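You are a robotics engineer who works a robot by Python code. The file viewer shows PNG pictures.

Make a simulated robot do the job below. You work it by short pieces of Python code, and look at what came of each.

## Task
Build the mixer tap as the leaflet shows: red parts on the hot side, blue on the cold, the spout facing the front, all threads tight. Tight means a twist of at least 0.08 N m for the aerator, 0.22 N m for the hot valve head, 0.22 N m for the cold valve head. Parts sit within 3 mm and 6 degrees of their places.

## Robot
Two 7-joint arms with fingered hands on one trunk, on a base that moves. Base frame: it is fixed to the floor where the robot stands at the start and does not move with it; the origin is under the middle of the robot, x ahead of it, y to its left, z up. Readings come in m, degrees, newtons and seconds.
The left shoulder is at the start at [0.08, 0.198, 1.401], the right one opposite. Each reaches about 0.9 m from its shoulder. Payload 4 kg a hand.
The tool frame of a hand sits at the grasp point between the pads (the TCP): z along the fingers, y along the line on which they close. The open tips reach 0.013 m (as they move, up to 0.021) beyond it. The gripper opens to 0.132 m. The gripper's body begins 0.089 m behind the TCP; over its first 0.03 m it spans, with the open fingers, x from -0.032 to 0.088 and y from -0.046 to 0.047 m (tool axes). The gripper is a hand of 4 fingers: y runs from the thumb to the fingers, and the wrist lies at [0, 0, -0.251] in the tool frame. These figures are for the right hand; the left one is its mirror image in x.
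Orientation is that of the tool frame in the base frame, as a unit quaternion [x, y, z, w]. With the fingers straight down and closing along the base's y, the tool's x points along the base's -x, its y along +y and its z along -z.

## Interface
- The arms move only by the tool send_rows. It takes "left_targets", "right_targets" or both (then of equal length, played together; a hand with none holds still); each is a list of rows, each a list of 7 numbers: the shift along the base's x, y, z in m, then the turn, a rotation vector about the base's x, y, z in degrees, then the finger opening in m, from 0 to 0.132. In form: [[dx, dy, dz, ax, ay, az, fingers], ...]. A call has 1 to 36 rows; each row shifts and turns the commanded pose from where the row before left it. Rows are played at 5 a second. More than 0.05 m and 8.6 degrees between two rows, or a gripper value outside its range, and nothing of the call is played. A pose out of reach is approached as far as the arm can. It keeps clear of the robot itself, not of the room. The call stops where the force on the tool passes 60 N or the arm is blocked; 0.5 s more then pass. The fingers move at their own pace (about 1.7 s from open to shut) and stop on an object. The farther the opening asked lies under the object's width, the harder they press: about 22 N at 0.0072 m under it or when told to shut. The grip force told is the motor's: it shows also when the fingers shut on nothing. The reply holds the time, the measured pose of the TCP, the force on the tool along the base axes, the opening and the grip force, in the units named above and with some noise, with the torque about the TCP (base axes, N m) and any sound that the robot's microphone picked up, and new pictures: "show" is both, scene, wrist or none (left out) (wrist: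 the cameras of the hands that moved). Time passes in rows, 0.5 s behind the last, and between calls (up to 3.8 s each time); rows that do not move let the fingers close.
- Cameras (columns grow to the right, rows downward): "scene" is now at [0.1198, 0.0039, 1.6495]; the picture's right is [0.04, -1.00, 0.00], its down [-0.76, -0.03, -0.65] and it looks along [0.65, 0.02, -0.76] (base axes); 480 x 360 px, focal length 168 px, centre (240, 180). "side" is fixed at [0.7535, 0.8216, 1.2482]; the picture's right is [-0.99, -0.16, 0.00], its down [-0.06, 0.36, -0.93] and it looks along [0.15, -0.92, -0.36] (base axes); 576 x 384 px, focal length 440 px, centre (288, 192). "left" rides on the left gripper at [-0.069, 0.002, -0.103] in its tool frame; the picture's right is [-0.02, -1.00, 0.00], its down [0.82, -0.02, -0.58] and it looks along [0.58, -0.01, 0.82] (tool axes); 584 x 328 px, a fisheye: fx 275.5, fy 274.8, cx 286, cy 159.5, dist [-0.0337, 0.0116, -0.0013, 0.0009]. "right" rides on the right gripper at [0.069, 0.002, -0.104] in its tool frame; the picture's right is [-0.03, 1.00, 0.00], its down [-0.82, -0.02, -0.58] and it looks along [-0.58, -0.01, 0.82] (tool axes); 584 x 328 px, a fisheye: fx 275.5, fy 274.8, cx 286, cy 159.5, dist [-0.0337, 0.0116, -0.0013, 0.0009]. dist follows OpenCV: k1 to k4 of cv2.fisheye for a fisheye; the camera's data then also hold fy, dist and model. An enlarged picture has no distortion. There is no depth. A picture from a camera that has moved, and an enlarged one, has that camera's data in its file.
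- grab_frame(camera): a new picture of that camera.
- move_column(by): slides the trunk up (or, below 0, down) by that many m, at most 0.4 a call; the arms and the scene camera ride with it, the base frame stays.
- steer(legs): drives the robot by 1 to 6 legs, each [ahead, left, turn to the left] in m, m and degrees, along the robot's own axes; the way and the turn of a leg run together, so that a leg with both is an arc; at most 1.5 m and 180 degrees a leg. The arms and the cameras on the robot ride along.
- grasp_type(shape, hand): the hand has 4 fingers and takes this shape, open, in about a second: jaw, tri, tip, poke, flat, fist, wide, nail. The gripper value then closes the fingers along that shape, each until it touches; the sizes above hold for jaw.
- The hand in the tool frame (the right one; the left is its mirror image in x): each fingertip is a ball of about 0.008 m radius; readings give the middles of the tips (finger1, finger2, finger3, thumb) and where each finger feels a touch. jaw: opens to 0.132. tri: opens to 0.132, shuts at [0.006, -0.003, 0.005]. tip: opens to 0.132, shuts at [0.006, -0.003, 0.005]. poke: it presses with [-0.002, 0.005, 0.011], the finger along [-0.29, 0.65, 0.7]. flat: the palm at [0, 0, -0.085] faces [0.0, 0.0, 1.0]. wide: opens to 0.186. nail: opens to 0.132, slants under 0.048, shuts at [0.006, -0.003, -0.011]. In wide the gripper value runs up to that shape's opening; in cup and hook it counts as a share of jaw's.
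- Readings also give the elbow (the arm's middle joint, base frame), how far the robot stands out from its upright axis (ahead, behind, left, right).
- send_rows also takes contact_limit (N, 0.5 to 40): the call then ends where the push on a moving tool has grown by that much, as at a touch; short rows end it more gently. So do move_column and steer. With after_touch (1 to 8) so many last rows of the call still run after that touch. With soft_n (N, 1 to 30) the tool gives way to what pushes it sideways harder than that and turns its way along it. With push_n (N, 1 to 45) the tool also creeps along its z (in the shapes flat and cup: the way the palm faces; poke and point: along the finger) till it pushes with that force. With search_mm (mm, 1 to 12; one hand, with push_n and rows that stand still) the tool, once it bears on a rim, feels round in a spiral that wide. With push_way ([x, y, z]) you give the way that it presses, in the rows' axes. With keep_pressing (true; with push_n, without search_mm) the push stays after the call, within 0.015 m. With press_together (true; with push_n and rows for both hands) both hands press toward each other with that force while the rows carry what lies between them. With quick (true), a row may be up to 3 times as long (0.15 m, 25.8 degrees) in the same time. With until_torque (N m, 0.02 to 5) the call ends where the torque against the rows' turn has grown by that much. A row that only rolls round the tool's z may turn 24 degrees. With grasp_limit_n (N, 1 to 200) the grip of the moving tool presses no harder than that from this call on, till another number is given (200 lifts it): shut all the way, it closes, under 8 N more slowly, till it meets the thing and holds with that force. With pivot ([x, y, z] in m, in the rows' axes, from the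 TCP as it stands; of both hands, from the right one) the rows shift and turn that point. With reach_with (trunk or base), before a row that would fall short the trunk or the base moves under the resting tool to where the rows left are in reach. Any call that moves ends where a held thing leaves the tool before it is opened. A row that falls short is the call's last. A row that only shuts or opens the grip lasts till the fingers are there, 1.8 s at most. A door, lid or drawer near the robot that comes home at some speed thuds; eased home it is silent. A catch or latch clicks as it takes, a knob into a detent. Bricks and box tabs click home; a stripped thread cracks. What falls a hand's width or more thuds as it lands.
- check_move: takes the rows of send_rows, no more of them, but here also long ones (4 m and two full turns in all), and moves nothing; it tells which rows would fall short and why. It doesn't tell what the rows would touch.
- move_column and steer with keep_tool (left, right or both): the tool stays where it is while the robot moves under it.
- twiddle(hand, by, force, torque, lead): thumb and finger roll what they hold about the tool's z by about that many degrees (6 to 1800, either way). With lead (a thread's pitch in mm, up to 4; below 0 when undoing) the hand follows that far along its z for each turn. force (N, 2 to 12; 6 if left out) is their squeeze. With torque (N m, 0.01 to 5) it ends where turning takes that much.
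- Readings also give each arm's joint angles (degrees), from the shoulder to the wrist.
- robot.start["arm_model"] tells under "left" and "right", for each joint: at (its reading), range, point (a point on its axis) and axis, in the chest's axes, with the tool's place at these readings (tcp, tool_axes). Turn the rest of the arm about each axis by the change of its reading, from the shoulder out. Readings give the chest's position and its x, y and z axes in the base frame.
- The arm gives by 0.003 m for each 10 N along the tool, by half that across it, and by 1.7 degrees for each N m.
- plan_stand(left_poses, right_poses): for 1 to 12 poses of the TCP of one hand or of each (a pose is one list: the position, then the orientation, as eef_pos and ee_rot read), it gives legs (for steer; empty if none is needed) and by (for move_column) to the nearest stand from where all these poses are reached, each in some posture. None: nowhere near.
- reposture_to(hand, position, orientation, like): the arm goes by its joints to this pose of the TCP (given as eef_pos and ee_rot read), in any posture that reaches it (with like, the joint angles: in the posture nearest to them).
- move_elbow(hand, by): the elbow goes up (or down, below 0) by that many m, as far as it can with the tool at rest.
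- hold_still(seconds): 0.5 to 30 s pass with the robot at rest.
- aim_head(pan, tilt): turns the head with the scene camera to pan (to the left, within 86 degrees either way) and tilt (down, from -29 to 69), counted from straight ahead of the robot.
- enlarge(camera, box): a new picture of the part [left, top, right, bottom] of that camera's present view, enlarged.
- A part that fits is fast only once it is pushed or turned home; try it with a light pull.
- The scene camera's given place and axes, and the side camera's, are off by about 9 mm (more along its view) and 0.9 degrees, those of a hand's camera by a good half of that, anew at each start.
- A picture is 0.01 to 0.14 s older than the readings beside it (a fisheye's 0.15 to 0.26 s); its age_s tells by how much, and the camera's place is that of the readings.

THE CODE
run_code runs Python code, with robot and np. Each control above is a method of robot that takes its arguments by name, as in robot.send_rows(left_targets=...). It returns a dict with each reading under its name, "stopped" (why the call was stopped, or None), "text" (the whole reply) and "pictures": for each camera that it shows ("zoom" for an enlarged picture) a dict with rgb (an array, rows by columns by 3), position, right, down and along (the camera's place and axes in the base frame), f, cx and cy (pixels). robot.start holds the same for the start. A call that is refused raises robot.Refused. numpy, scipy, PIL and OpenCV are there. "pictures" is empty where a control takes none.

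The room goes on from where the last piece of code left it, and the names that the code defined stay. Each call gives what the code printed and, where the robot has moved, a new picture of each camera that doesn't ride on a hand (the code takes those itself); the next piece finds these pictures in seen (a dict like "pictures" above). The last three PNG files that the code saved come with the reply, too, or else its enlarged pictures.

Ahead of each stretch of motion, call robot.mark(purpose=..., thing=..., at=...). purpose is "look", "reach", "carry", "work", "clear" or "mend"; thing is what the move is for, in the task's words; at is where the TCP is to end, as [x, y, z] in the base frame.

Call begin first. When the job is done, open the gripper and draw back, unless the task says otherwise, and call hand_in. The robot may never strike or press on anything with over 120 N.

Request:
begin()

```text
The code runs in /workdir/runs/start0.
time_s: 0.0
left_eef_pos: [0.5477, 0.3252, 0.9852]
left_ee_rot: [-0.001, 1.0, 0.0, 0.0]
left_force: [0.0, 0.0, 0.3]
left_torque: [0.02, 0.01, 0.01]
left_gripper_width: 0.132
left_grip_force: 0.0
left_shape: jaw
left_fingertips: [[-0.0181, 0.0744, 0.0052], [0.0184, 0.074, 0.0049], [0.0185, -0.074, 0.0046], [-0.0182, -0.074, 0.0044]]
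left_joint angles: [15.3, 26.5, 5.5, 86.0, 73.6, -163.2, 148.3]
left_elbow: [0.2658, 0.2509, 1.1255]
right_eef_pos: [0.432, -0.1534, 0.986]
right_ee_rot: [0.0, 1.0, 0.0, 0.0]
right_force: [0.5, 0.3, 0.4]
right_torque: [0.0, 0.03, 0.01]
right_gripper_width: 0.1319
right_grip_force: 0.1
right_shape: jaw
right_fingertips: [[0.0181, 0.0734, 0.0056], [-0.0179, 0.0737, 0.0053], [-0.0181, -0.0748, 0.005], [0.0175, -0.074, 0.0049]]
right_joint angles: [-7.1, -22.9, 59.6, 80.1, 110.3, 159.1, 27.4]
right_elbow: [0.1451, -0.1905, 1.1345]
trunk travel left (down, up): [-0.811, 0.029]
robot x, y, heading: [0.0009, -0.0023, -0.1]
stands out: [0.641, 0.275, 0.408, 0.275]
chest position: [0.0033, 0.0003, 1.4022]
chest axes: [[1.0, 0.0, -0.0023], [0.0, 1.0, -0.0005], [0.0023, 0.0005, 1.0]]
head pan, tilt: [2.1, 49.1]
at 0 s; pictures: scene, side
```

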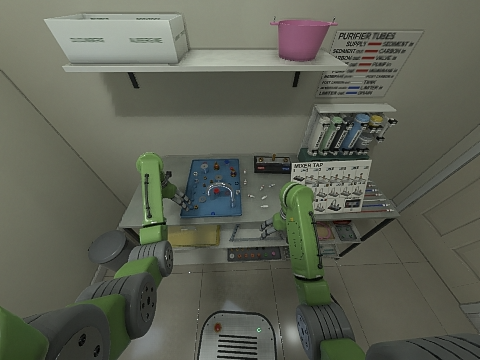

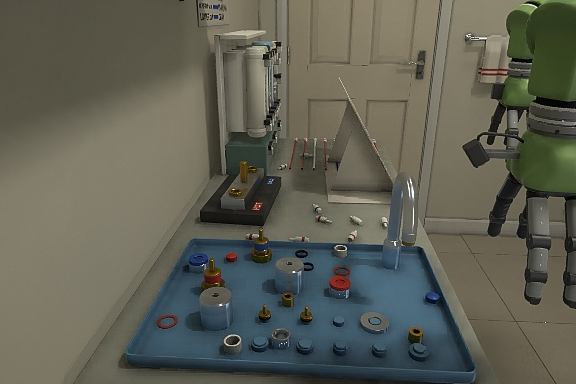

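```python
from PIL import Image
import os
def save(p,name):
    Image.fromarray(p['rgb']).save(name)
r=robot.enlarge(camera='scene',box=[285,155,375,220])
print(r['text'])
p=r['pictures']['zoom']; print(p['rgb'].shape); save(p,'leaf.png')
r=robot.enlarge(camera='scene',box=[170,150,260,222])
save(r['pictures']['zoom'],'tray.png')
r=robot.enlarge(camera='scene',box=[240,140,310,200])
save(r['pictures']['zoom'],'body.png')
print(robot.start.keys())
print(robot.start['arm_model'])
```

```text
5.33 times; it has an f, cx and cy of its own
(360, 480, 3)
dict_keys(['stopped', 'text', 'time_s', 'left_eef_pos', 'left_ee_rot', 'left_force', 'left_torque', 'left_gripper_width', 'left_grip_force', 'left_shape', 'left_fingertips', 'left_joint angles', 'left_elbow', 'right_eef_pos', 'right_ee_rot', 'right_force', 'right_torque', 'right_gripper_width', 'right_grip_force', 'right_shape', 'right_fingertips', 'right_joint angles', 'right_elbow', 'trunk travel left (down, up)', 'robot x, y, heading', 'stands out', 'chest position', 'chest axes', 'head pan, tilt', 'pictures', 'arm_model'])
{'left': {'at': [15.28, 26.49, 5.51, 86.02, 73.57, -163.23, 148.27], 'range': [[-107.0, 107.0], [-66.0, 124.0], [-26.0, 95.0], [2.0, 147.0], [-164.0, 164.0], [-164.0, 164.0], [-172.0, 172.0]], 'point': [[0.0766, 0.1968, 0.1005], [0.0768, 0.1969, 0.0004], [0.1494, 0.2167, -0.1497], [0.265, 0.2482, -0.2728], [0.3645, 0.2754, -0.2585], [0.5409, 0.3236, -0.1607], [0.5412, 0.3237, -0.2307]], 'axis': [[-0.0023, -0.0005, 1.0], [0.2635, -0.9647, 0.0001], [0.2635, -0.9647, 0.0001], [0.2635, -0.9647, 0.0001], [-0.8506, -0.2324, -0.4717], [-0.7388, -0.4557, 0.4965], [-0.0042, -0.0012, 1.0]], 'slides': [False, False, False, False, False, False, False], 'tcp': [0.542, 0.3239, -0.412], 'tool_axes': [[-1.0, 0.0004, -0.0042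], [0.0004, 1.0, 0.0012], [0.0042, 0.0012, -1.0]]}, 'right': {'at': [-7.07, -22.88, 59.64, 80.07, 110.29, 159.05, 27.36], 'range': [[-107.0, 107.0], [-66.0, 124.0], [-26.0, 95.0], [2.0, 147.0], [-164.0, 164.0], [-164.0, 164.0], [-172.0, 172.0]], 'point': [[0.0766, -0.1982, 0.1003], [0.0768, -0.1982, 0.0002], [0.0124, -0.2061, -0.1547], [0.141, -0.1902, -0.2673], [0.2436, -0.1775, -0.2552], [0.4271, -0.1547, -0.1611], [0.4274, -0.1547, -0.2311]], 'axis': [[0.0023, 0.0005, -1.0], [0.123, -0.9924, -0.0002], [0.123, -0.9924, -0.0002], [0.123, -0.9924, -0.0002], [0.8846, 0.1096, 0.4534], [0.7709, 0.3982, -0.4971], [0.0036, 0.0006, -1.0]], 'slides': [False, False, False, False, False, False, False], 'tcp': [0.4281, -0.1546, -0.4125], 'tool_axes': [[-1.0, 0.0002, -0.0036], [0.0002, 1.0, 0.0006], [0.0036, 0.0006, -1.0]]}}
at 0 s; pictures: leaf.png, tray.png, body.png
```

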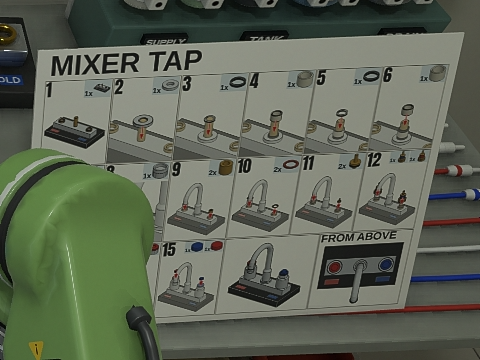

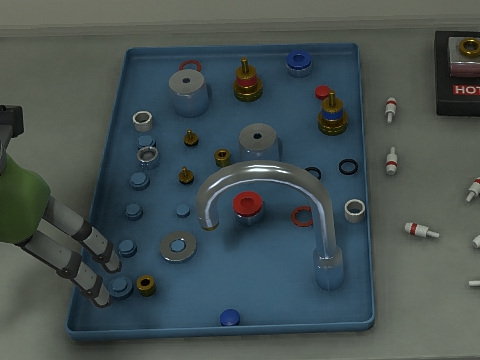

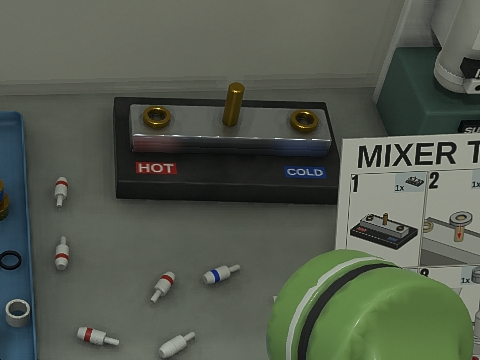

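```python
def zoom(cam,box,name,scale=2):
    r=robot.enlarge(camera=cam,box=box)
    p=r['pictures']['zoom']
    im=Image.fromarray(p['rgb'])
    if scale!=1: im=im.resize((int(im.width*scale),int(im.height*scale)),Image.LANCZOS)
    im.save(name)
    return p
p1=zoom('scene',[290,165,330,195],'l1.png')
p2=zoom('scene',[328,163,372,196],'l2.png')
p3=zoom('scene',[312,180,372,220],'l3.png')
print({k:v for k,v in p1.items() if k!='rgb'})
```

```text
{'position': array([0.1198, 0.0039, 1.6495]), 'right': array([ 3.660e-02, -9.993e-01,  4.000e-04]), 'down': array([-0.757 , -0.028 , -0.6528]), 'along': array([ 0.6524,  0.0236, -0.7575]), 'f': 2013.5, 'cx': -600.0, 'cy': 180.0, 'age_s': 0.041}
at 0 s; pictures: l1.png, l2.png, l3.png
```

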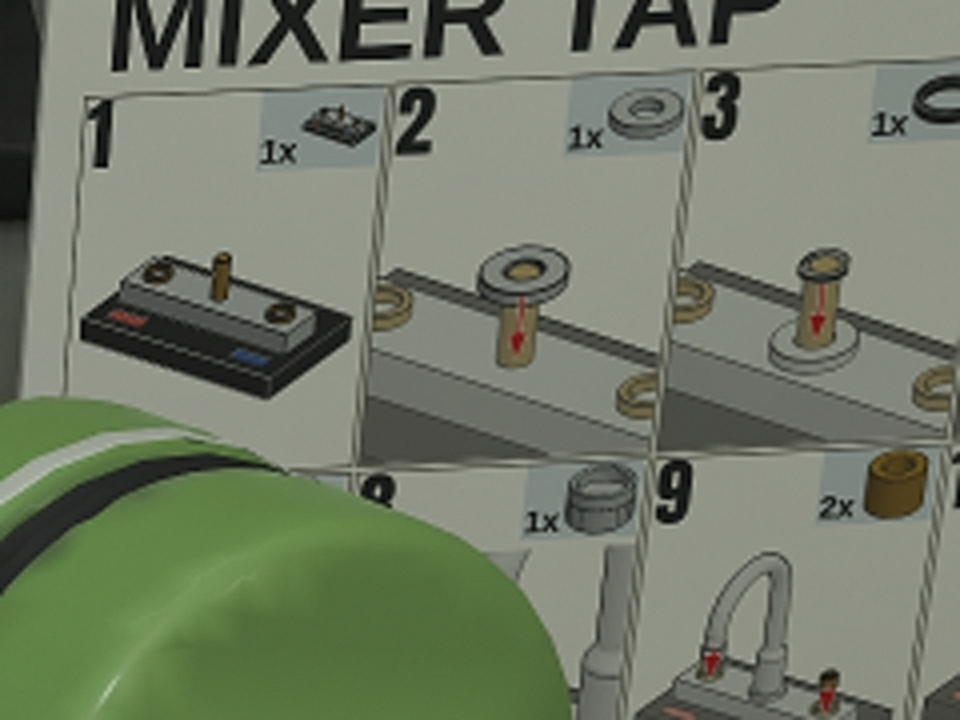

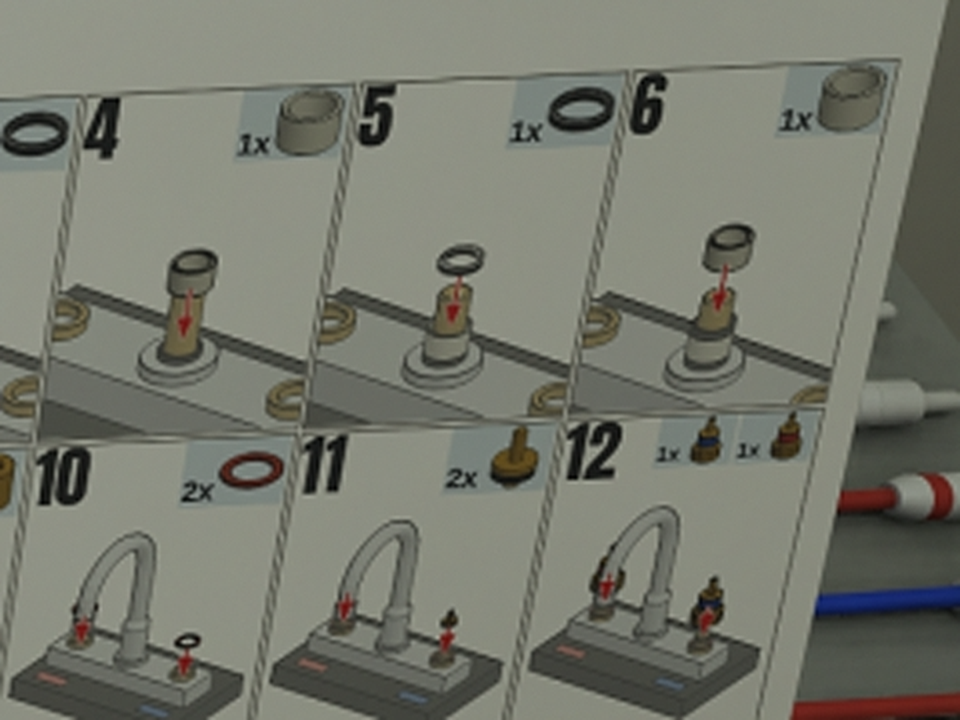

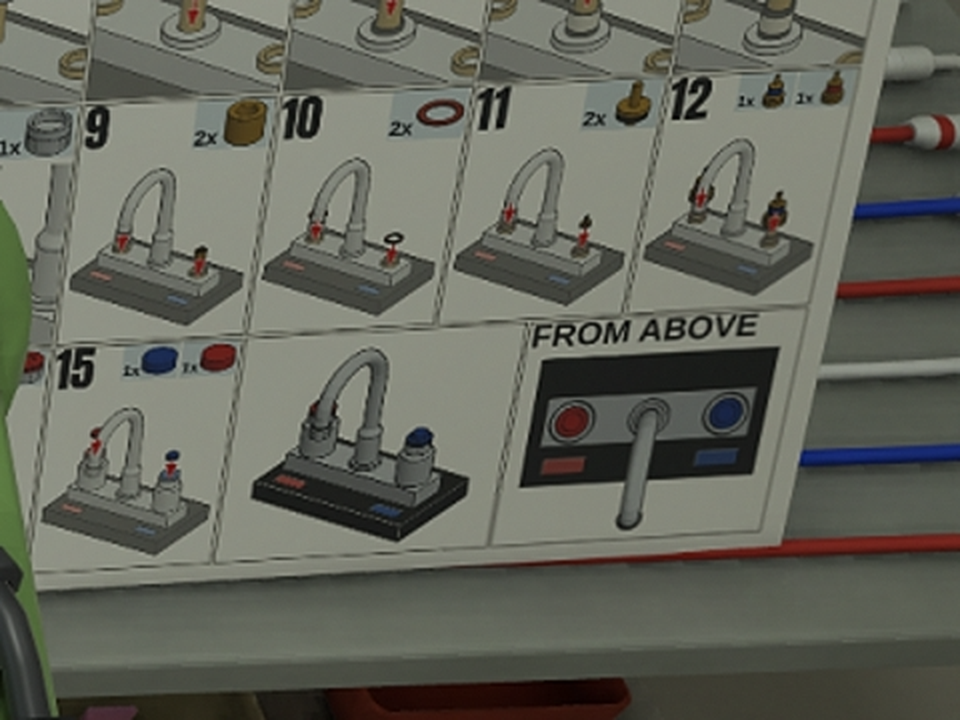

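```python
s1=zoom('side',[140,215,300,375],'s1.png')
s2=zoom('side',[290,160,480,385-1],'s2.png')
s3=zoom('side',[190,145,300,230],'s3.png')
print({k:v for k,v in s1.items() if k!='rgb'}, s1['rgb'].shape)
```

```text
{'position': array([0.7535, 0.8216, 1.2482]), 'right': array([-0.9873, -0.1589,  0.    ]), 'down': array([-0.058 ,  0.36  , -0.9312]), 'along': array([ 0.148 , -0.9193, -0.3646]), 'f': 1057.0, 'cx': 451.2, 'cy': -55.2, 'age_s': 0.029} (384, 576, 3)
at 0 s; pictures: s1.png, s2.png, s3.png
```

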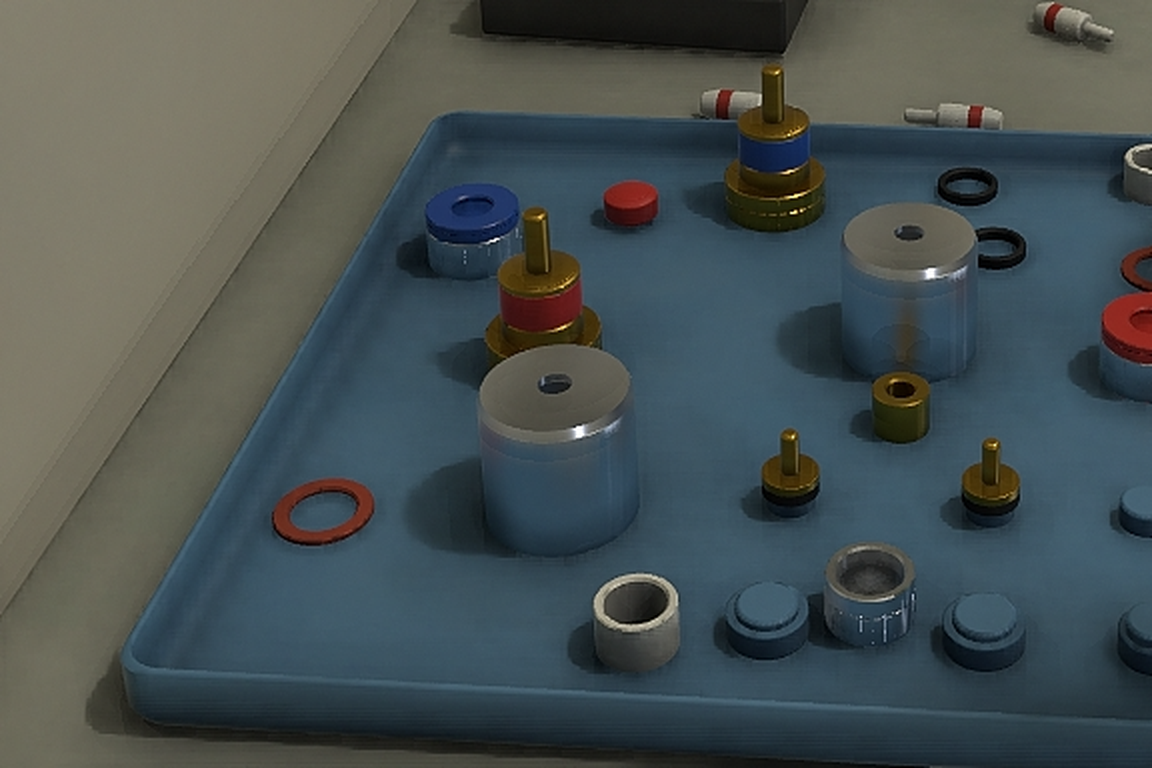

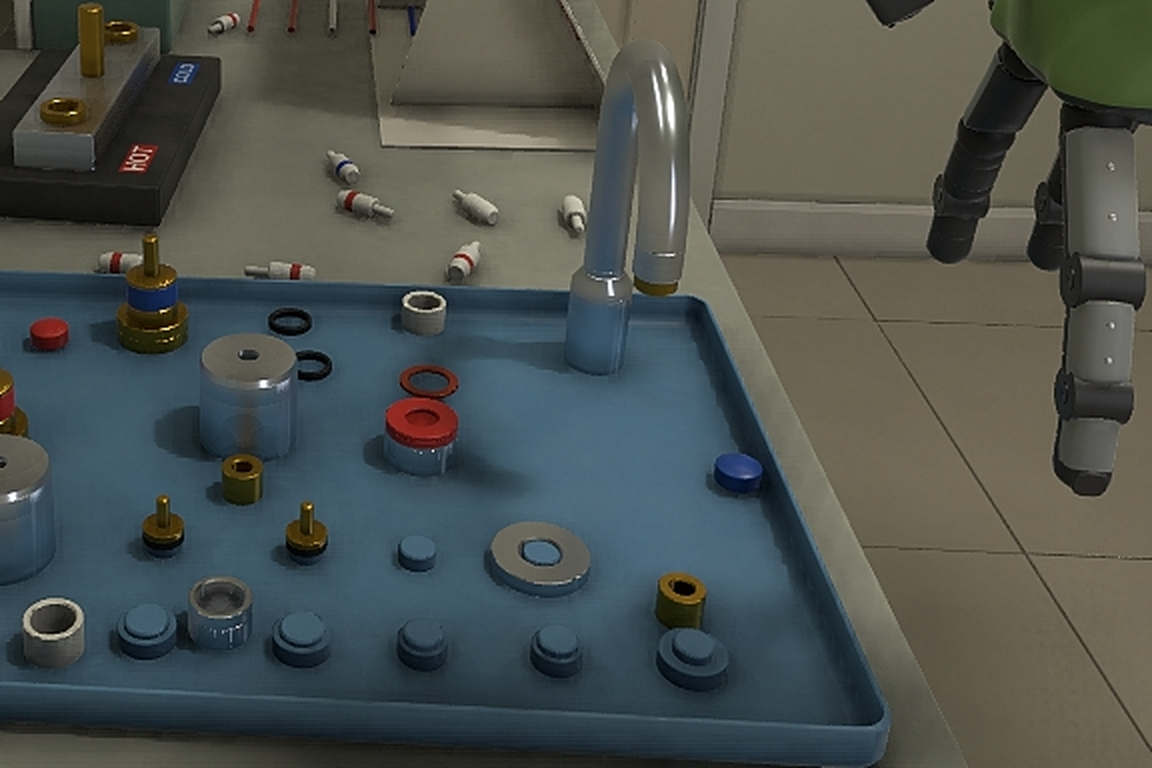

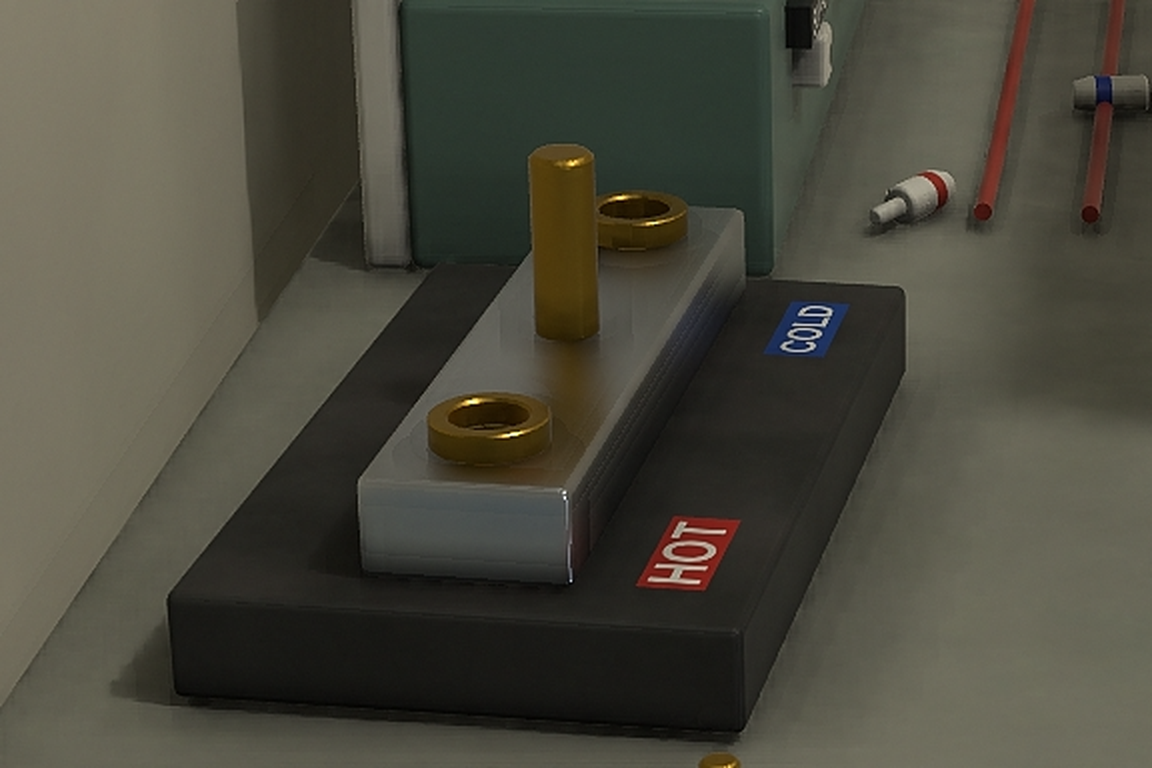

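```python
rl=robot.grab_frame(camera='left'); rr=robot.grab_frame(camera='right')
pl=rl['pictures']['left']; pr=rr['pictures']['right']
print({k:v for k,v in pl.items() if k!='rgb'})
print({k:v for k,v in pr.items() if k!='rgb'})
Image.fromarray(pl['rgb']).resize((1168,656),Image.LANCZOS).save('hl.png')
Image.fromarray(pr['rgb']).resize((1168,656),Image.LANCZOS).save('hr.png')
print(rl['text'])
Image.fromarray(robot.start['pictures']['scene']['rgb']).resize((1440,1080),Image.LANCZOS).save('sc.png')
for c in ('scene','side'): print({k:v for k,v in robot.start['pictures'][c].items() if k!='rgb'})
```

```text
{'position': array([0.6173, 0.3261, 1.0908]), 'right': array([ 0.0253, -0.9997, -0.001 ]), 'down': array([-0.8161, -0.0212,  0.5775]), 'along': array([-0.5773, -0.0138, -0.8164]), 'f': 275.5, 'cx': 286.0, 'cy': 159.5, 'fy': 274.8, 'dist': array([-0.0337,  0.0116, -0.0013,  0.0009]), 'model': 'fisheye', 'age_s': 0.219}
{'position': array([ 0.3641, -0.1514,  1.0899]), 'right': array([ 0.0256,  0.9997, -0.0021]), 'down': array([ 0.8159, -0.0196,  0.5779]), 'along': array([ 0.5776, -0.0166, -0.8161]), 'f': 275.5, 'cx': 286.0, 'cy': 159.5, 'fy': 274.8, 'dist': array([-0.0337,  0.0116, -0.0013,  0.0009]), 'model': 'fisheye', 'age_s': 0.175}
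taken
{'position': array([0.1198, 0.0039, 1.6495]), 'right': array([ 3.660e-02, -9.993e-01,  4.000e-04]), 'down': array([-0.757 , -0.028 , -0.6528]), 'along': array([ 0.6524,  0.0236, -0.7575]), 'f': 167.8, 'cx': 240.0, 'cy': 180.0, 'age_s': 0.041}
{'position': array([0.7535, 0.8216, 1.2482]), 'right': array([-0.9873, -0.1589,  0.    ]), 'down': array([-0.058 ,  0.36  , -0.9312]), 'along': array([ 0.148 , -0.9193, -0.3646]), 'f': 440.4, 'cx': 288.0, 'cy': 192.0, 'age_s': 0.029}
at 0 s; pictures: hl.png, hr.png, sc.png
```

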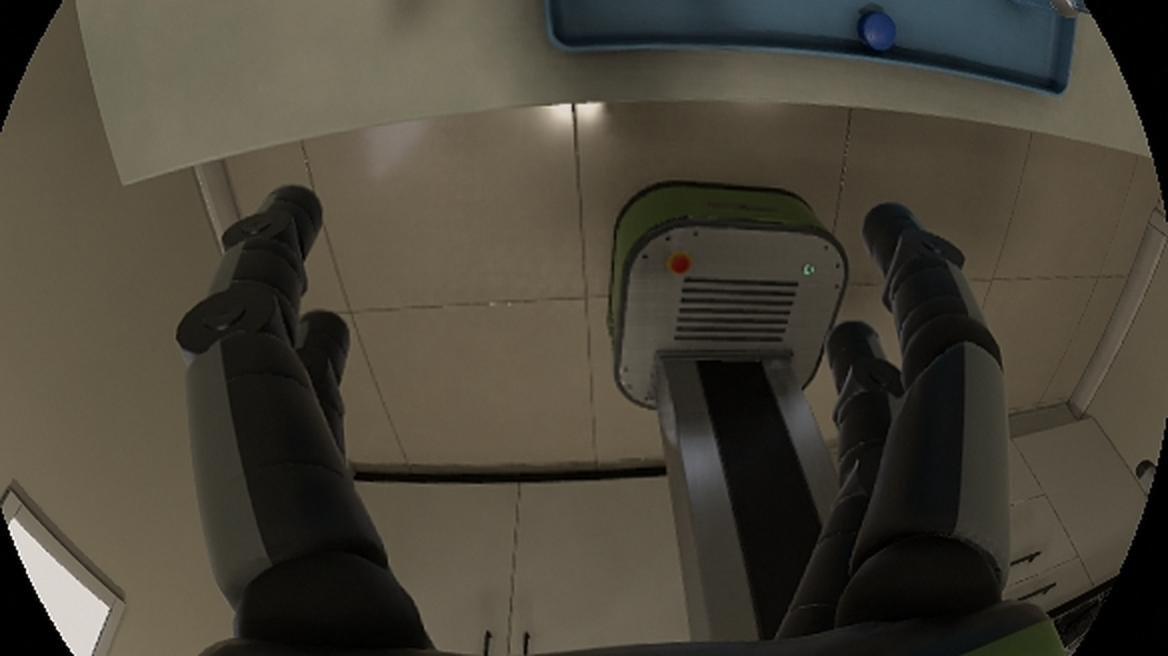

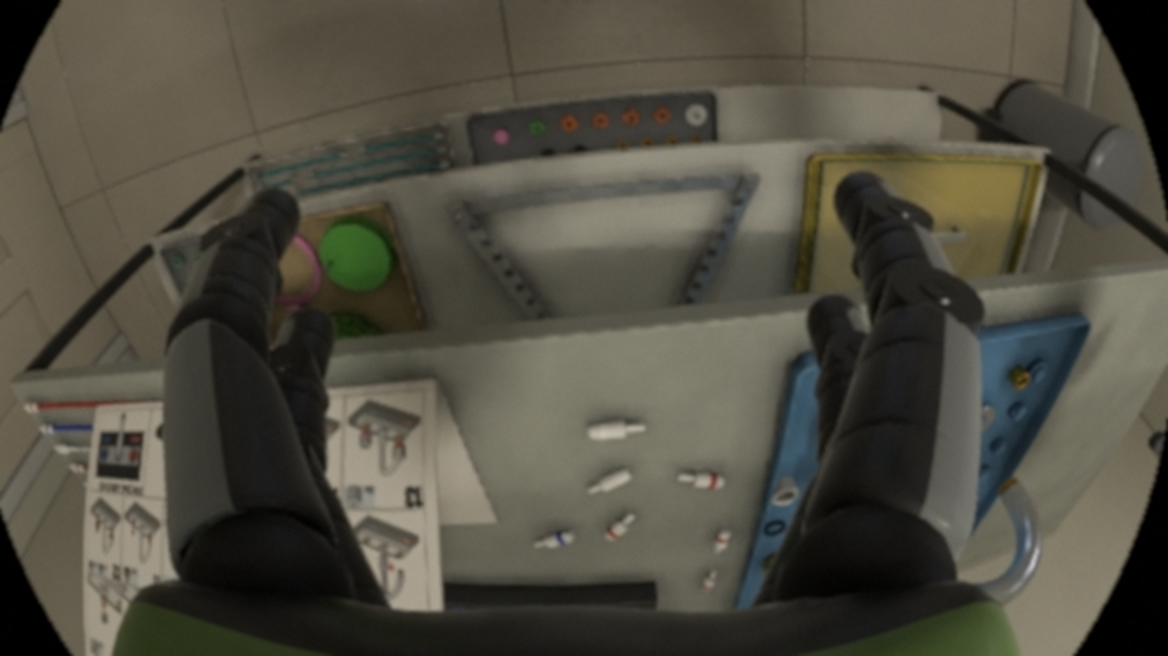

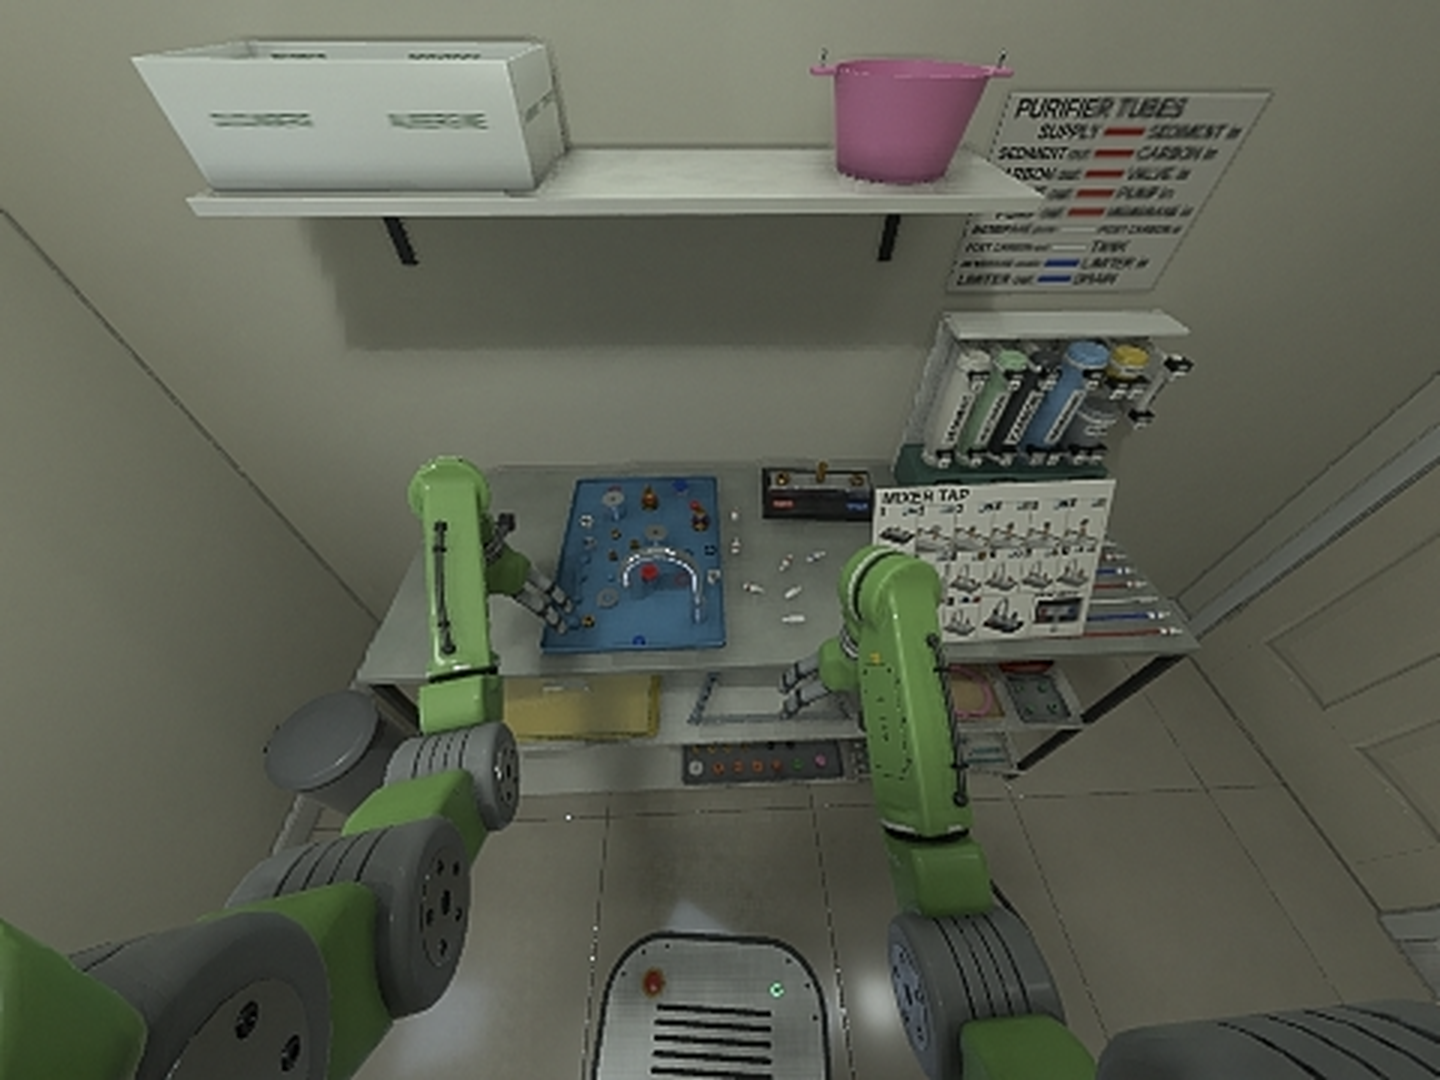

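```python
import cv2, pickle
from scipy.spatial.transform import Rotation as Rot
np.set_printoptions(precision=4,suppress=True,linewidth=160)
def ray(p,u,v):
    if p.get('model')=='fisheye':
        K=np.array([[p['f'],0,p['cx']],[0,p['fy'],p['cy']],[0,0,1.]])
        x,y=cv2.fisheye.undistortPoints(np.array([[[u,v]]],float),K,np.array(p['dist'],float))[0,0]
    else:
        x=(u-p['cx'])/p['f']; y=(v-p['cy'])/p['f']
    d=x*np.array(p['right'])+y*np.array(p['down'])+np.array(p['along'])
    return np.array(p['position'],float),d/np.linalg.norm(d)
def tri(rays):
    A=np.zeros((3,3));b=np.zeros(3)
    for o,d in rays:
        M=np.eye(3)-np.outer(d,d);A+=M;b+=M@o
    X=np.linalg.solve(A,b)
    return X,[np.linalg.norm(np.cross(X-o,d)) for o,d in rays]
def onz(p,u,v,z):
    o,d=ray(p,u,v); return o+d*(z-o[2])/d[2]
def proj(p,X):
    X=np.atleast_2d(X)-np.array(p['position'])
    c=np.stack([X@np.array(p['right']),X@np.array(p['down']),X@np.array(p['along'])],1)
    if p.get('model')=='fisheye':
        r=np.hypot(c[:,0],c[:,1]);th=np.arctan2(r,c[:,2]);k=p['dist']
        td=th*(1+k[0]*th**2+k[1]*th**4+k[2]*th**6+k[3]*th**8)
        return np.stack([p['cx']+p['f']*td*c[:,0]/r,p['cy']+p['fy']*td*c[:,1]/r],1)
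    return np.stack([p['cx']+p['f']*c[:,0]/c[:,2],p['cy']+p['f']*c[:,1]/c[:,2]],1)
ptray=zoom('scene',[175,155,255,215+5],'a.png',2)
pbody=zoom('scene',[235,140,315,200],'b.png',2)
for q in (ptray,pbody,s1,s2,s3): print(q['f'],q['cx'],q['cy'],q['rgb'].shape)
```

```text
929.3 378.5 138.5 (360, 480, 3)
1006.8 30.0 240.0 (360, 480, 3)
1057.0 451.2 -55.2 (384, 576, 3)
755.0 121.7 54.9 (384, 576, 3)
1989.6 482.3 212.3 (384, 576, 3)
at 0 s; pictures: a.png, b.png
```

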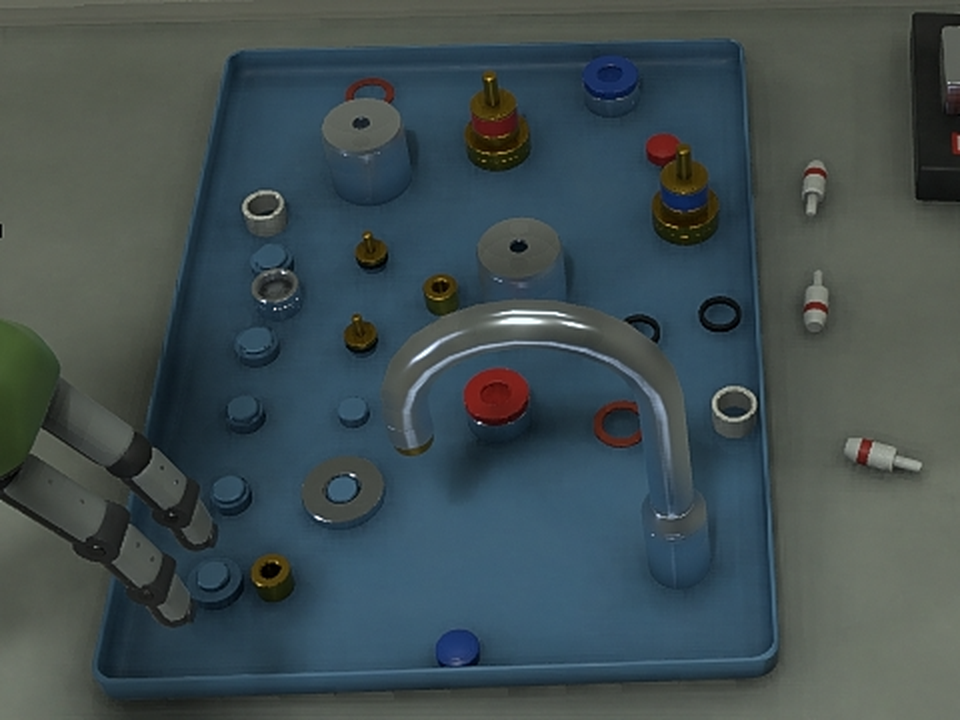

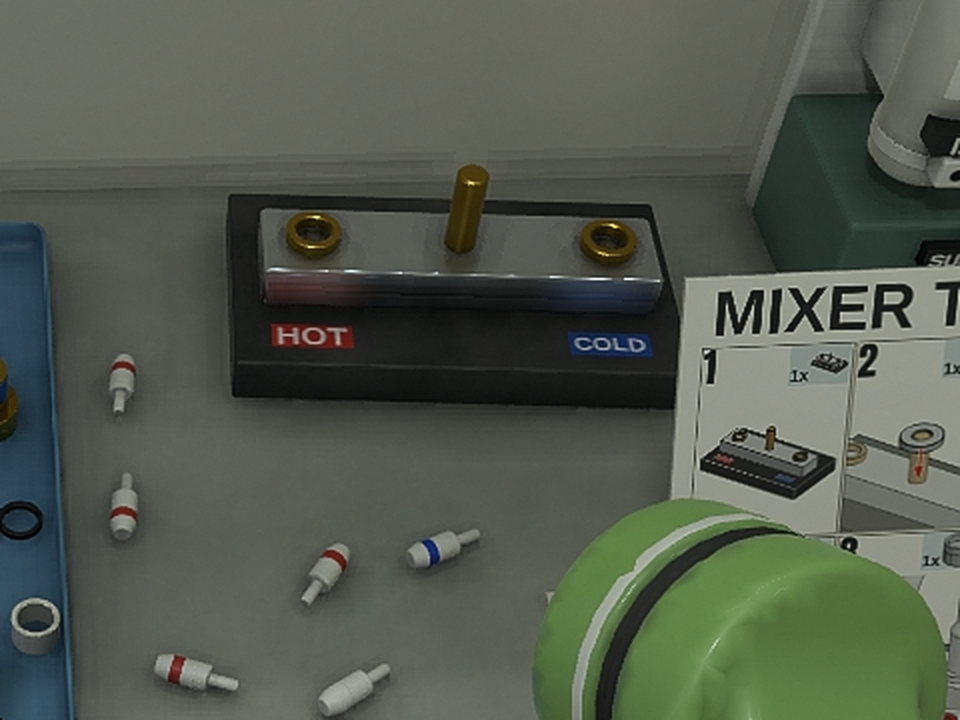

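```python
C={
'shroudA':[(ptray,361,123),(s1,554,383)],
'shroudB':[(ptray,518,246),(s1,908,232)],
'headR':[(ptray,489,75),(s1,535,212)],
'headB':[(ptray,684,149),(s1,772,67)],
'handleB':[(ptray,610,73),(s1,472,206)],
'capR':[(ptray,663,145),(s1,630,193)],
'bushA':[(ptray,264,205),(s1,636,597)],
'aer':[(ptray,275,286),(s1,870,568)],
'jumpA':[(ptray,369,235),(s1,790,432)],
'jumpB':[(ptray,358,317),(s1,991,440)],
'seatA':[(ptray,440,287),(s1,901,387)],
'seatB':[(ptray,271,569),(s2,681,586)],
'washer':[(ptray,343,488),(s2,541,551)],
'handleR':[(ptray,496,390),(s2,421,417)],
'oringA':[(ptray,719,313),(s1,967,185)],
'bushB':[(ptray,734,403),(s2,423,300)],
'capB':[(ptray,458,645),(s2,738,466)],
'fibA':[(ptray,370,92),(s1,323,510)],
'fibB':[(ptray,620,423),(s2,429,380)],
'hot':[(pbody,313,229),(s3,489,413)],
'cold':[(pbody,608,238),(s3,637,207)],
'post':[(pbody,472,173),(s3,561,153)],
'postbase':[(pbody,460,244),(s3,566,329)],
'spoutbase':[(ptray,679,563),(s2,595,359)],
'spouttip':[(ptray,414,446),(s2,657,287)],
'plateFL':[(pbody,232,362),(s3,742,631)],
'plateBL':[(pbody,229,196),(s3,168,597)],
'plateFLb':[(pbody,234,396),(s3,742,730)],
}
P0={}
for k,v in C.items():
    X,e=tri([ray(p,u/2,w/2) for p,u,w in v]); P0[k]=X
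    print(k,X,np.round(np.array(e)*1000,1))
```

```text
shroudA [0.9453 0.2769 0.8461] [12.8 12.8]
shroudB [0.8475 0.1664 0.8461] [13.3 13.3]
headR [0.976  0.2    0.8614] [13.2 13.2]
headB [0.9176 0.0739 0.8608] [14.1 14.1]
handleB [1.0267 0.1313 0.8194] [14. 14.]
capR [0.9737 0.0925 0.8078] [14.6 14.6]
bushA [0.9032 0.334  0.8142] [12.9 12.9]
aer [0.836  0.3121 0.8161] [12.9 12.9]
jumpA [0.8714 0.2614 0.8248] [13. 13.]
jumpB [0.8062 0.2557 0.8256] [12.8 12.8]
seatA [0.8419 0.2151 0.8136] [13.5 13.5]
seatB [0.6413 0.2721 0.8149] [12.5 12.5]
washer [0.6997 0.247  0.8063] [12.6 12.6]
handleR [0.759  0.1698 0.8215] [12.4 12.4]
oringA [0.8403 0.0488 0.8   ] [14.2 14.2]
bushB [0.763  0.0357 0.8137] [14.3 14.3]
capB [0.6029 0.1689 0.8098] [12.4 12.4]
fibA [1.0218 0.2923 0.7992] [12.6 12.6]
fibB [0.7561 0.1003 0.7999] [13.9 13.9]
hot [ 1.0202 -0.1144  0.8602] [15.5 15.5]
cold [ 1.0214 -0.2873  0.8594] [16.7 16.7]
post [ 1.0218 -0.2005  0.9043] [15.4 15.4]
postbase [ 1.0218 -0.2021  0.8511] [16.5 16.5]
spoutbase [0.6645 0.0602 0.799 ] [13.6 13.6]
spouttip [0.6538 0.1862 0.913 ] [12.3 12.3]
plateFL [ 0.9434 -0.0684  0.8245] [15.1 15.1]
plateBL [ 1.0937 -0.0688  0.8214] [16.7 16.7]
plateFLb [ 0.9444 -0.0717  0.7951] [15.3 15.3]
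at 0 s; pictures: none, as the robot has not moved
```

```python
down=[0,1,0,0]
def ps(L=None,R=None):
    kw={}
    if L: kw['left_poses']=L
    if R: kw['right_poses']=R
    try:
        r=robot.plan_stand(**kw); print(r['text'])
    except Exception as e: print('ERR',e)
ps(L=[[1.02,-0.287,0.86]+down])
ps(L=[[1.02,-0.287,0.86]+down,[1.02,0.29,0.8]+down])
ps(L=[[1.02,-0.2,0.86]+down,[0.7,0.25,0.8]+down,[0.9,0.334,0.8]+down])
ps(R=[[1.02,-0.2,0.86]+down])
sc0=robot.start['pictures']['scene']; sd0=robot.start['pictures']['side']
for z in (0.15,0.2,0.25,0.3): print('base front',z,onz(sc0,237,311,z))
print('bench front',onz(sc0,250,222,0.793),onz(sc0,119,226,0.793),onz(sc0,399,214,0.793))
print('bench back',onz(sc0,250,155,0.793))
a=zoom('scene',[170,215,330,335],'a.png',2)
b=zoom('side',[456,200,576,320],'b.png',2)
print(b['f'],b['cx'],b['cy'])
c=zoom('left',[250,0,584,260],'c.png',2)
```

```text
legs: [[0.3, -0.3, 0.0], [0.0, 0.0, -60.0]]
by: -0.2
legs: None
by: None
legs: [[0.3, -0.225, 0.0], [0.0, 0.0, -30.0]]
by: -0.3
legs: [[0.3, -0.225, 0.0], [0.0, 0.0, 60.0]]
by: -0.2
base front 0.15 [0.1917 0.0271 0.15  ]
base front 0.2 [0.1893 0.0263 0.2   ]
base front 0.25 [0.1869 0.0256 0.25  ]
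base front 0.3 [0.1845 0.0248 0.3   ]
bench front [ 0.5524 -0.0361  0.793 ] [0.5024 0.6773 0.793 ] [ 0.6338 -0.8907  0.793 ]
bench back [ 1.1153 -0.0373  0.793 ]
1409.3 -345.6 -25.6
at 0 s; pictures: scene, side, a.png, b.png, c.png
```

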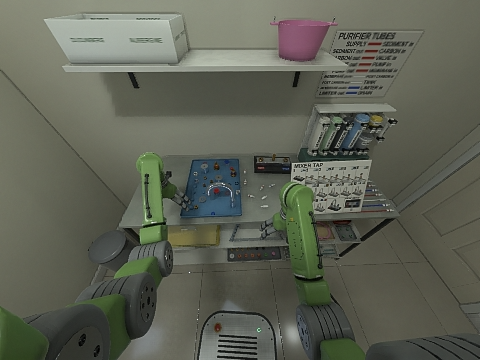

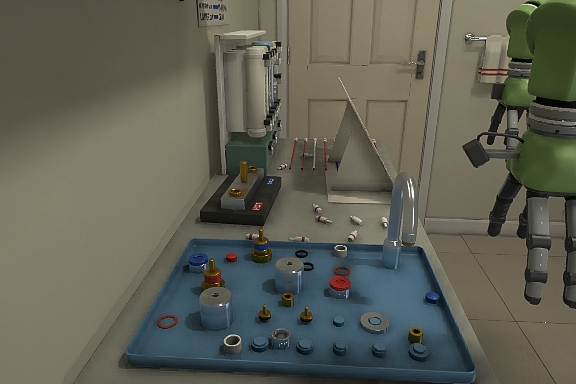

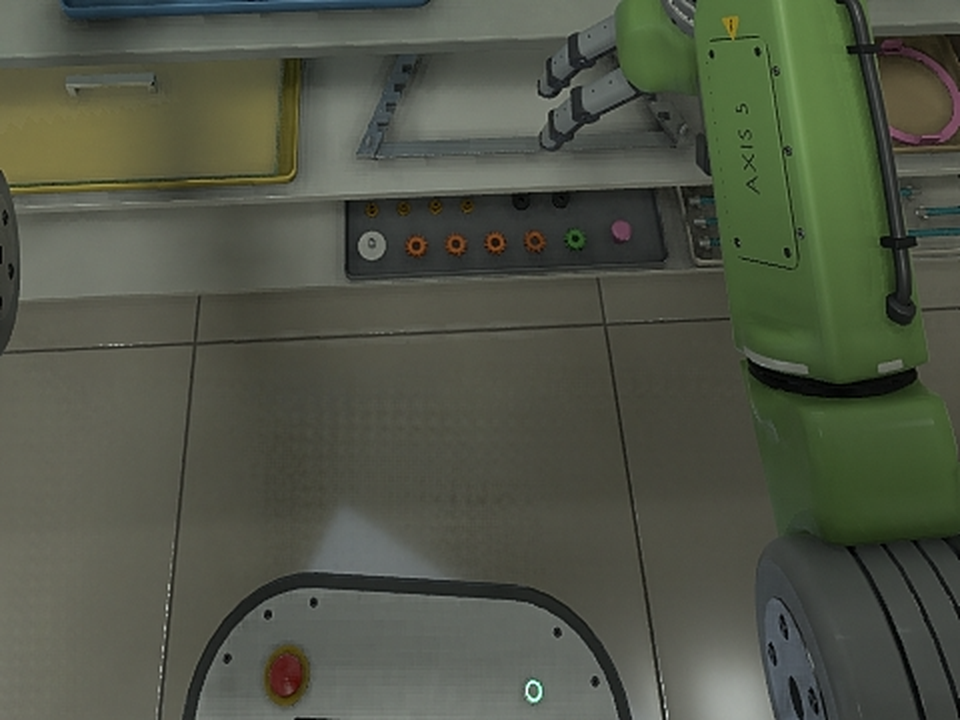

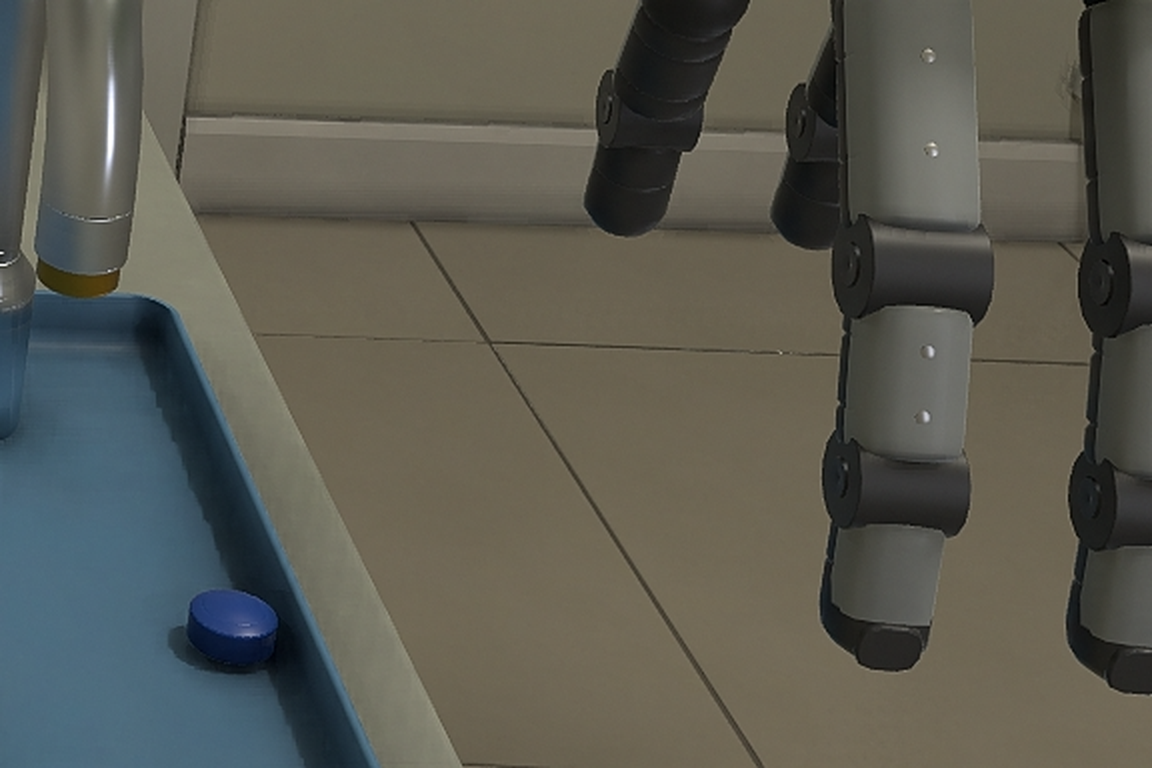

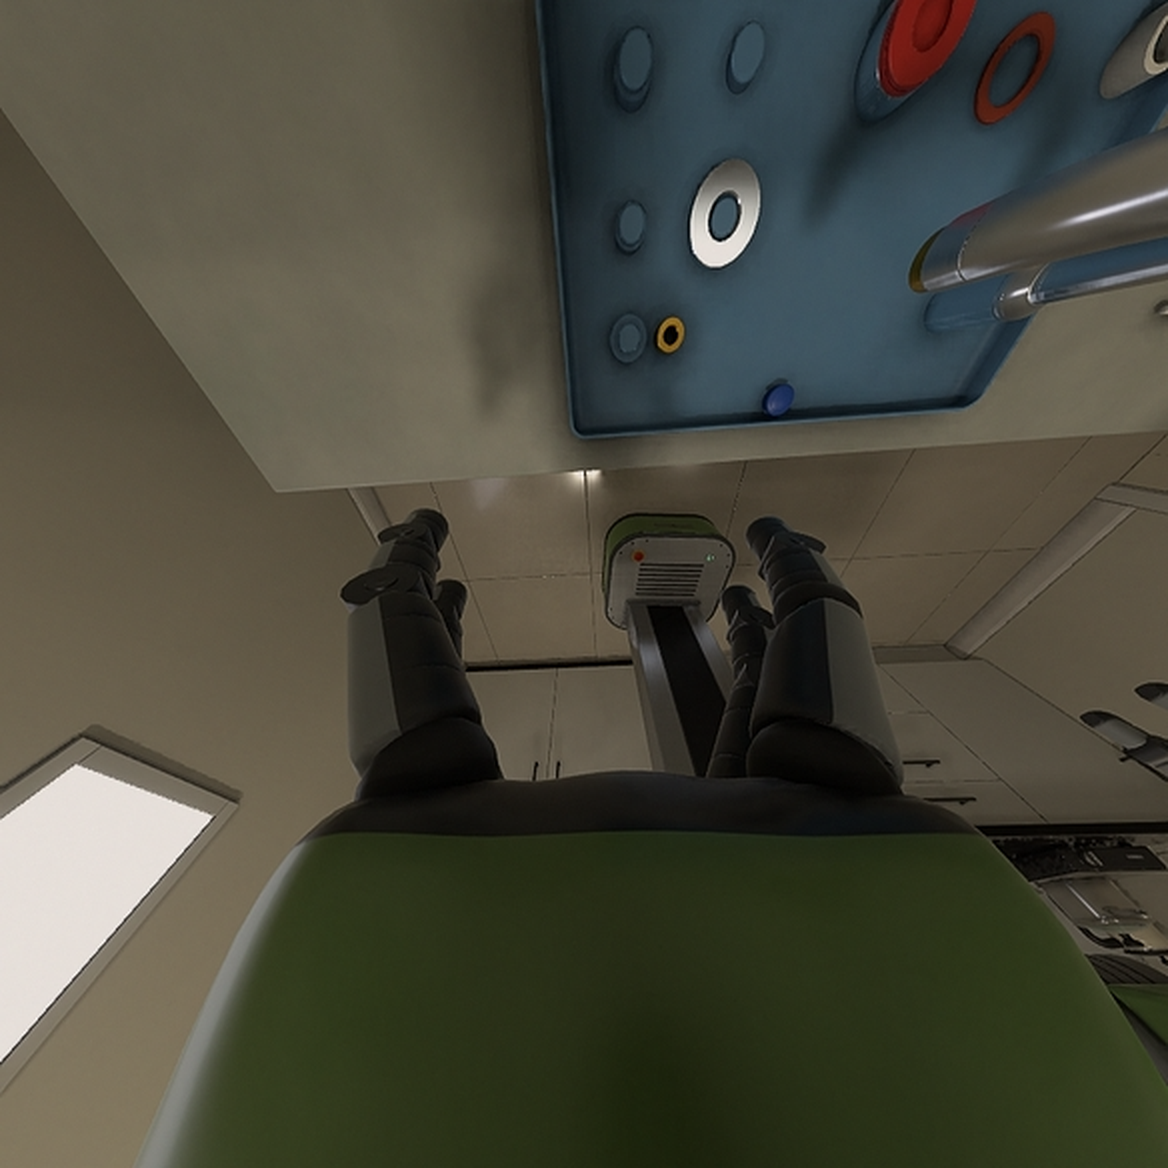

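```python
print({k:v for k,v in c.items() if k!='rgb'},c['rgb'].shape)
for i in range(4):
    r=robot.grab_frame(camera='left'); p=r['pictures']['left']; print(list(r.keys()),p['position'],p['along'],p['right'])
r=robot.enlarge(camera='left',box=[200,60,380,240]); p=r['pictures']['zoom']; print({k:v for k,v in p.items() if k!='rgb'},p['rgb'].shape)
d1=zoom('left',[90,70,200,200],'a.png',1.5);print({k:v for k,v in d1.items() if k!='rgb'},d1['rgb'].shape)
d2=zoom('left',[390,80,500,210],'b.png',1.5);print({k:v for k,v in d2.items() if k!='rgb'},d2['rgb'].shape)
d3=zoom('side',[440,0,576,240],'c.png',2);print({k:v for k,v in d3.items() if k!='rgb'},d3['rgb'].shape)
```

```text
{'position': array([0.6173, 0.3261, 1.0908]), 'right': array([ 0.0253, -0.9997, -0.001 ]), 'down': array([-0.8161, -0.0212,  0.5775]), 'along': array([-0.5773, -0.0138, -0.8164]), 'f': 136.1, 'cx': 291.8, 'cy': 291.8, 'age_s': 0.219} (584, 584, 3)
['stopped', 'text', 'taken', 'pictures'] [0.6173 0.3261 1.0908] [-0.5773 -0.0138 -0.8164] [ 0.0253 -0.9997 -0.001 ]
['stopped', 'text', 'taken', 'pictures'] [0.6173 0.3261 1.0908] [-0.5773 -0.0138 -0.8164] [ 0.0253 -0.9997 -0.001 ]
['stopped', 'text', 'taken', 'pictures'] [0.6173 0.3261 1.0908] [-0.5773 -0.0138 -0.8164] [ 0.0253 -0.9997 -0.001 ]
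['stopped', 'text', 'taken', 'pictures'] [0.6173 0.3261 1.0908] [-0.5773 -0.0138 -0.8164] [ 0.0253 -0.9997 -0.001 ]
{'position': array([0.6173, 0.3261, 1.0908]), 'right': array([ 0.0253, -0.9997, -0.001 ]), 'down': array([-0.8161, -0.0212,  0.5775]), 'along': array([-0.5773, -0.0138, -0.8164]), 'f': 814.8, 'cx': 277.7, 'cy': 325.3, 'age_s': 0.219} (584, 584, 3)
{'position': array([0.6173, 0.3261, 1.0908]), 'right': array([ 0.0253, -0.9997, -0.001 ]), 'down': array([-0.8161, -0.0212,  0.5775]), 'along': array([-0.5773, -0.0138, -0.8164]), 'f': 958.1, 'cx': 892.0, 'cy': 407.1, 'age_s': 0.219} (584, 584, 3)
{'position': array([0.6173, 0.3261, 1.0908]), 'right': array([ 0.0253, -0.9997, -0.001 ]), 'down': array([-0.8161, -0.0212,  0.5775]), 'along': array([-0.5773, -0.0138, -0.8164]), 'f': 891.0, 'cx': -355.6, 'cy': 358.5, 'age_s': 0.219} (584, 584, 3)
{'position': array([0.7535, 0.8216, 1.2482]), 'right': array([-0.9873, -0.1589,  0.    ]), 'down': array([-0.058 ,  0.36  , -0.9312]), 'along': array([ 0.148 , -0.9193, -0.3646]), 'f': 704.6, 'cx': 115.2, 'cy': 307.2, 'age_s': 0.029} (384, 576, 3)
at 0 s; pictures: a.png, b.png, c.png
```

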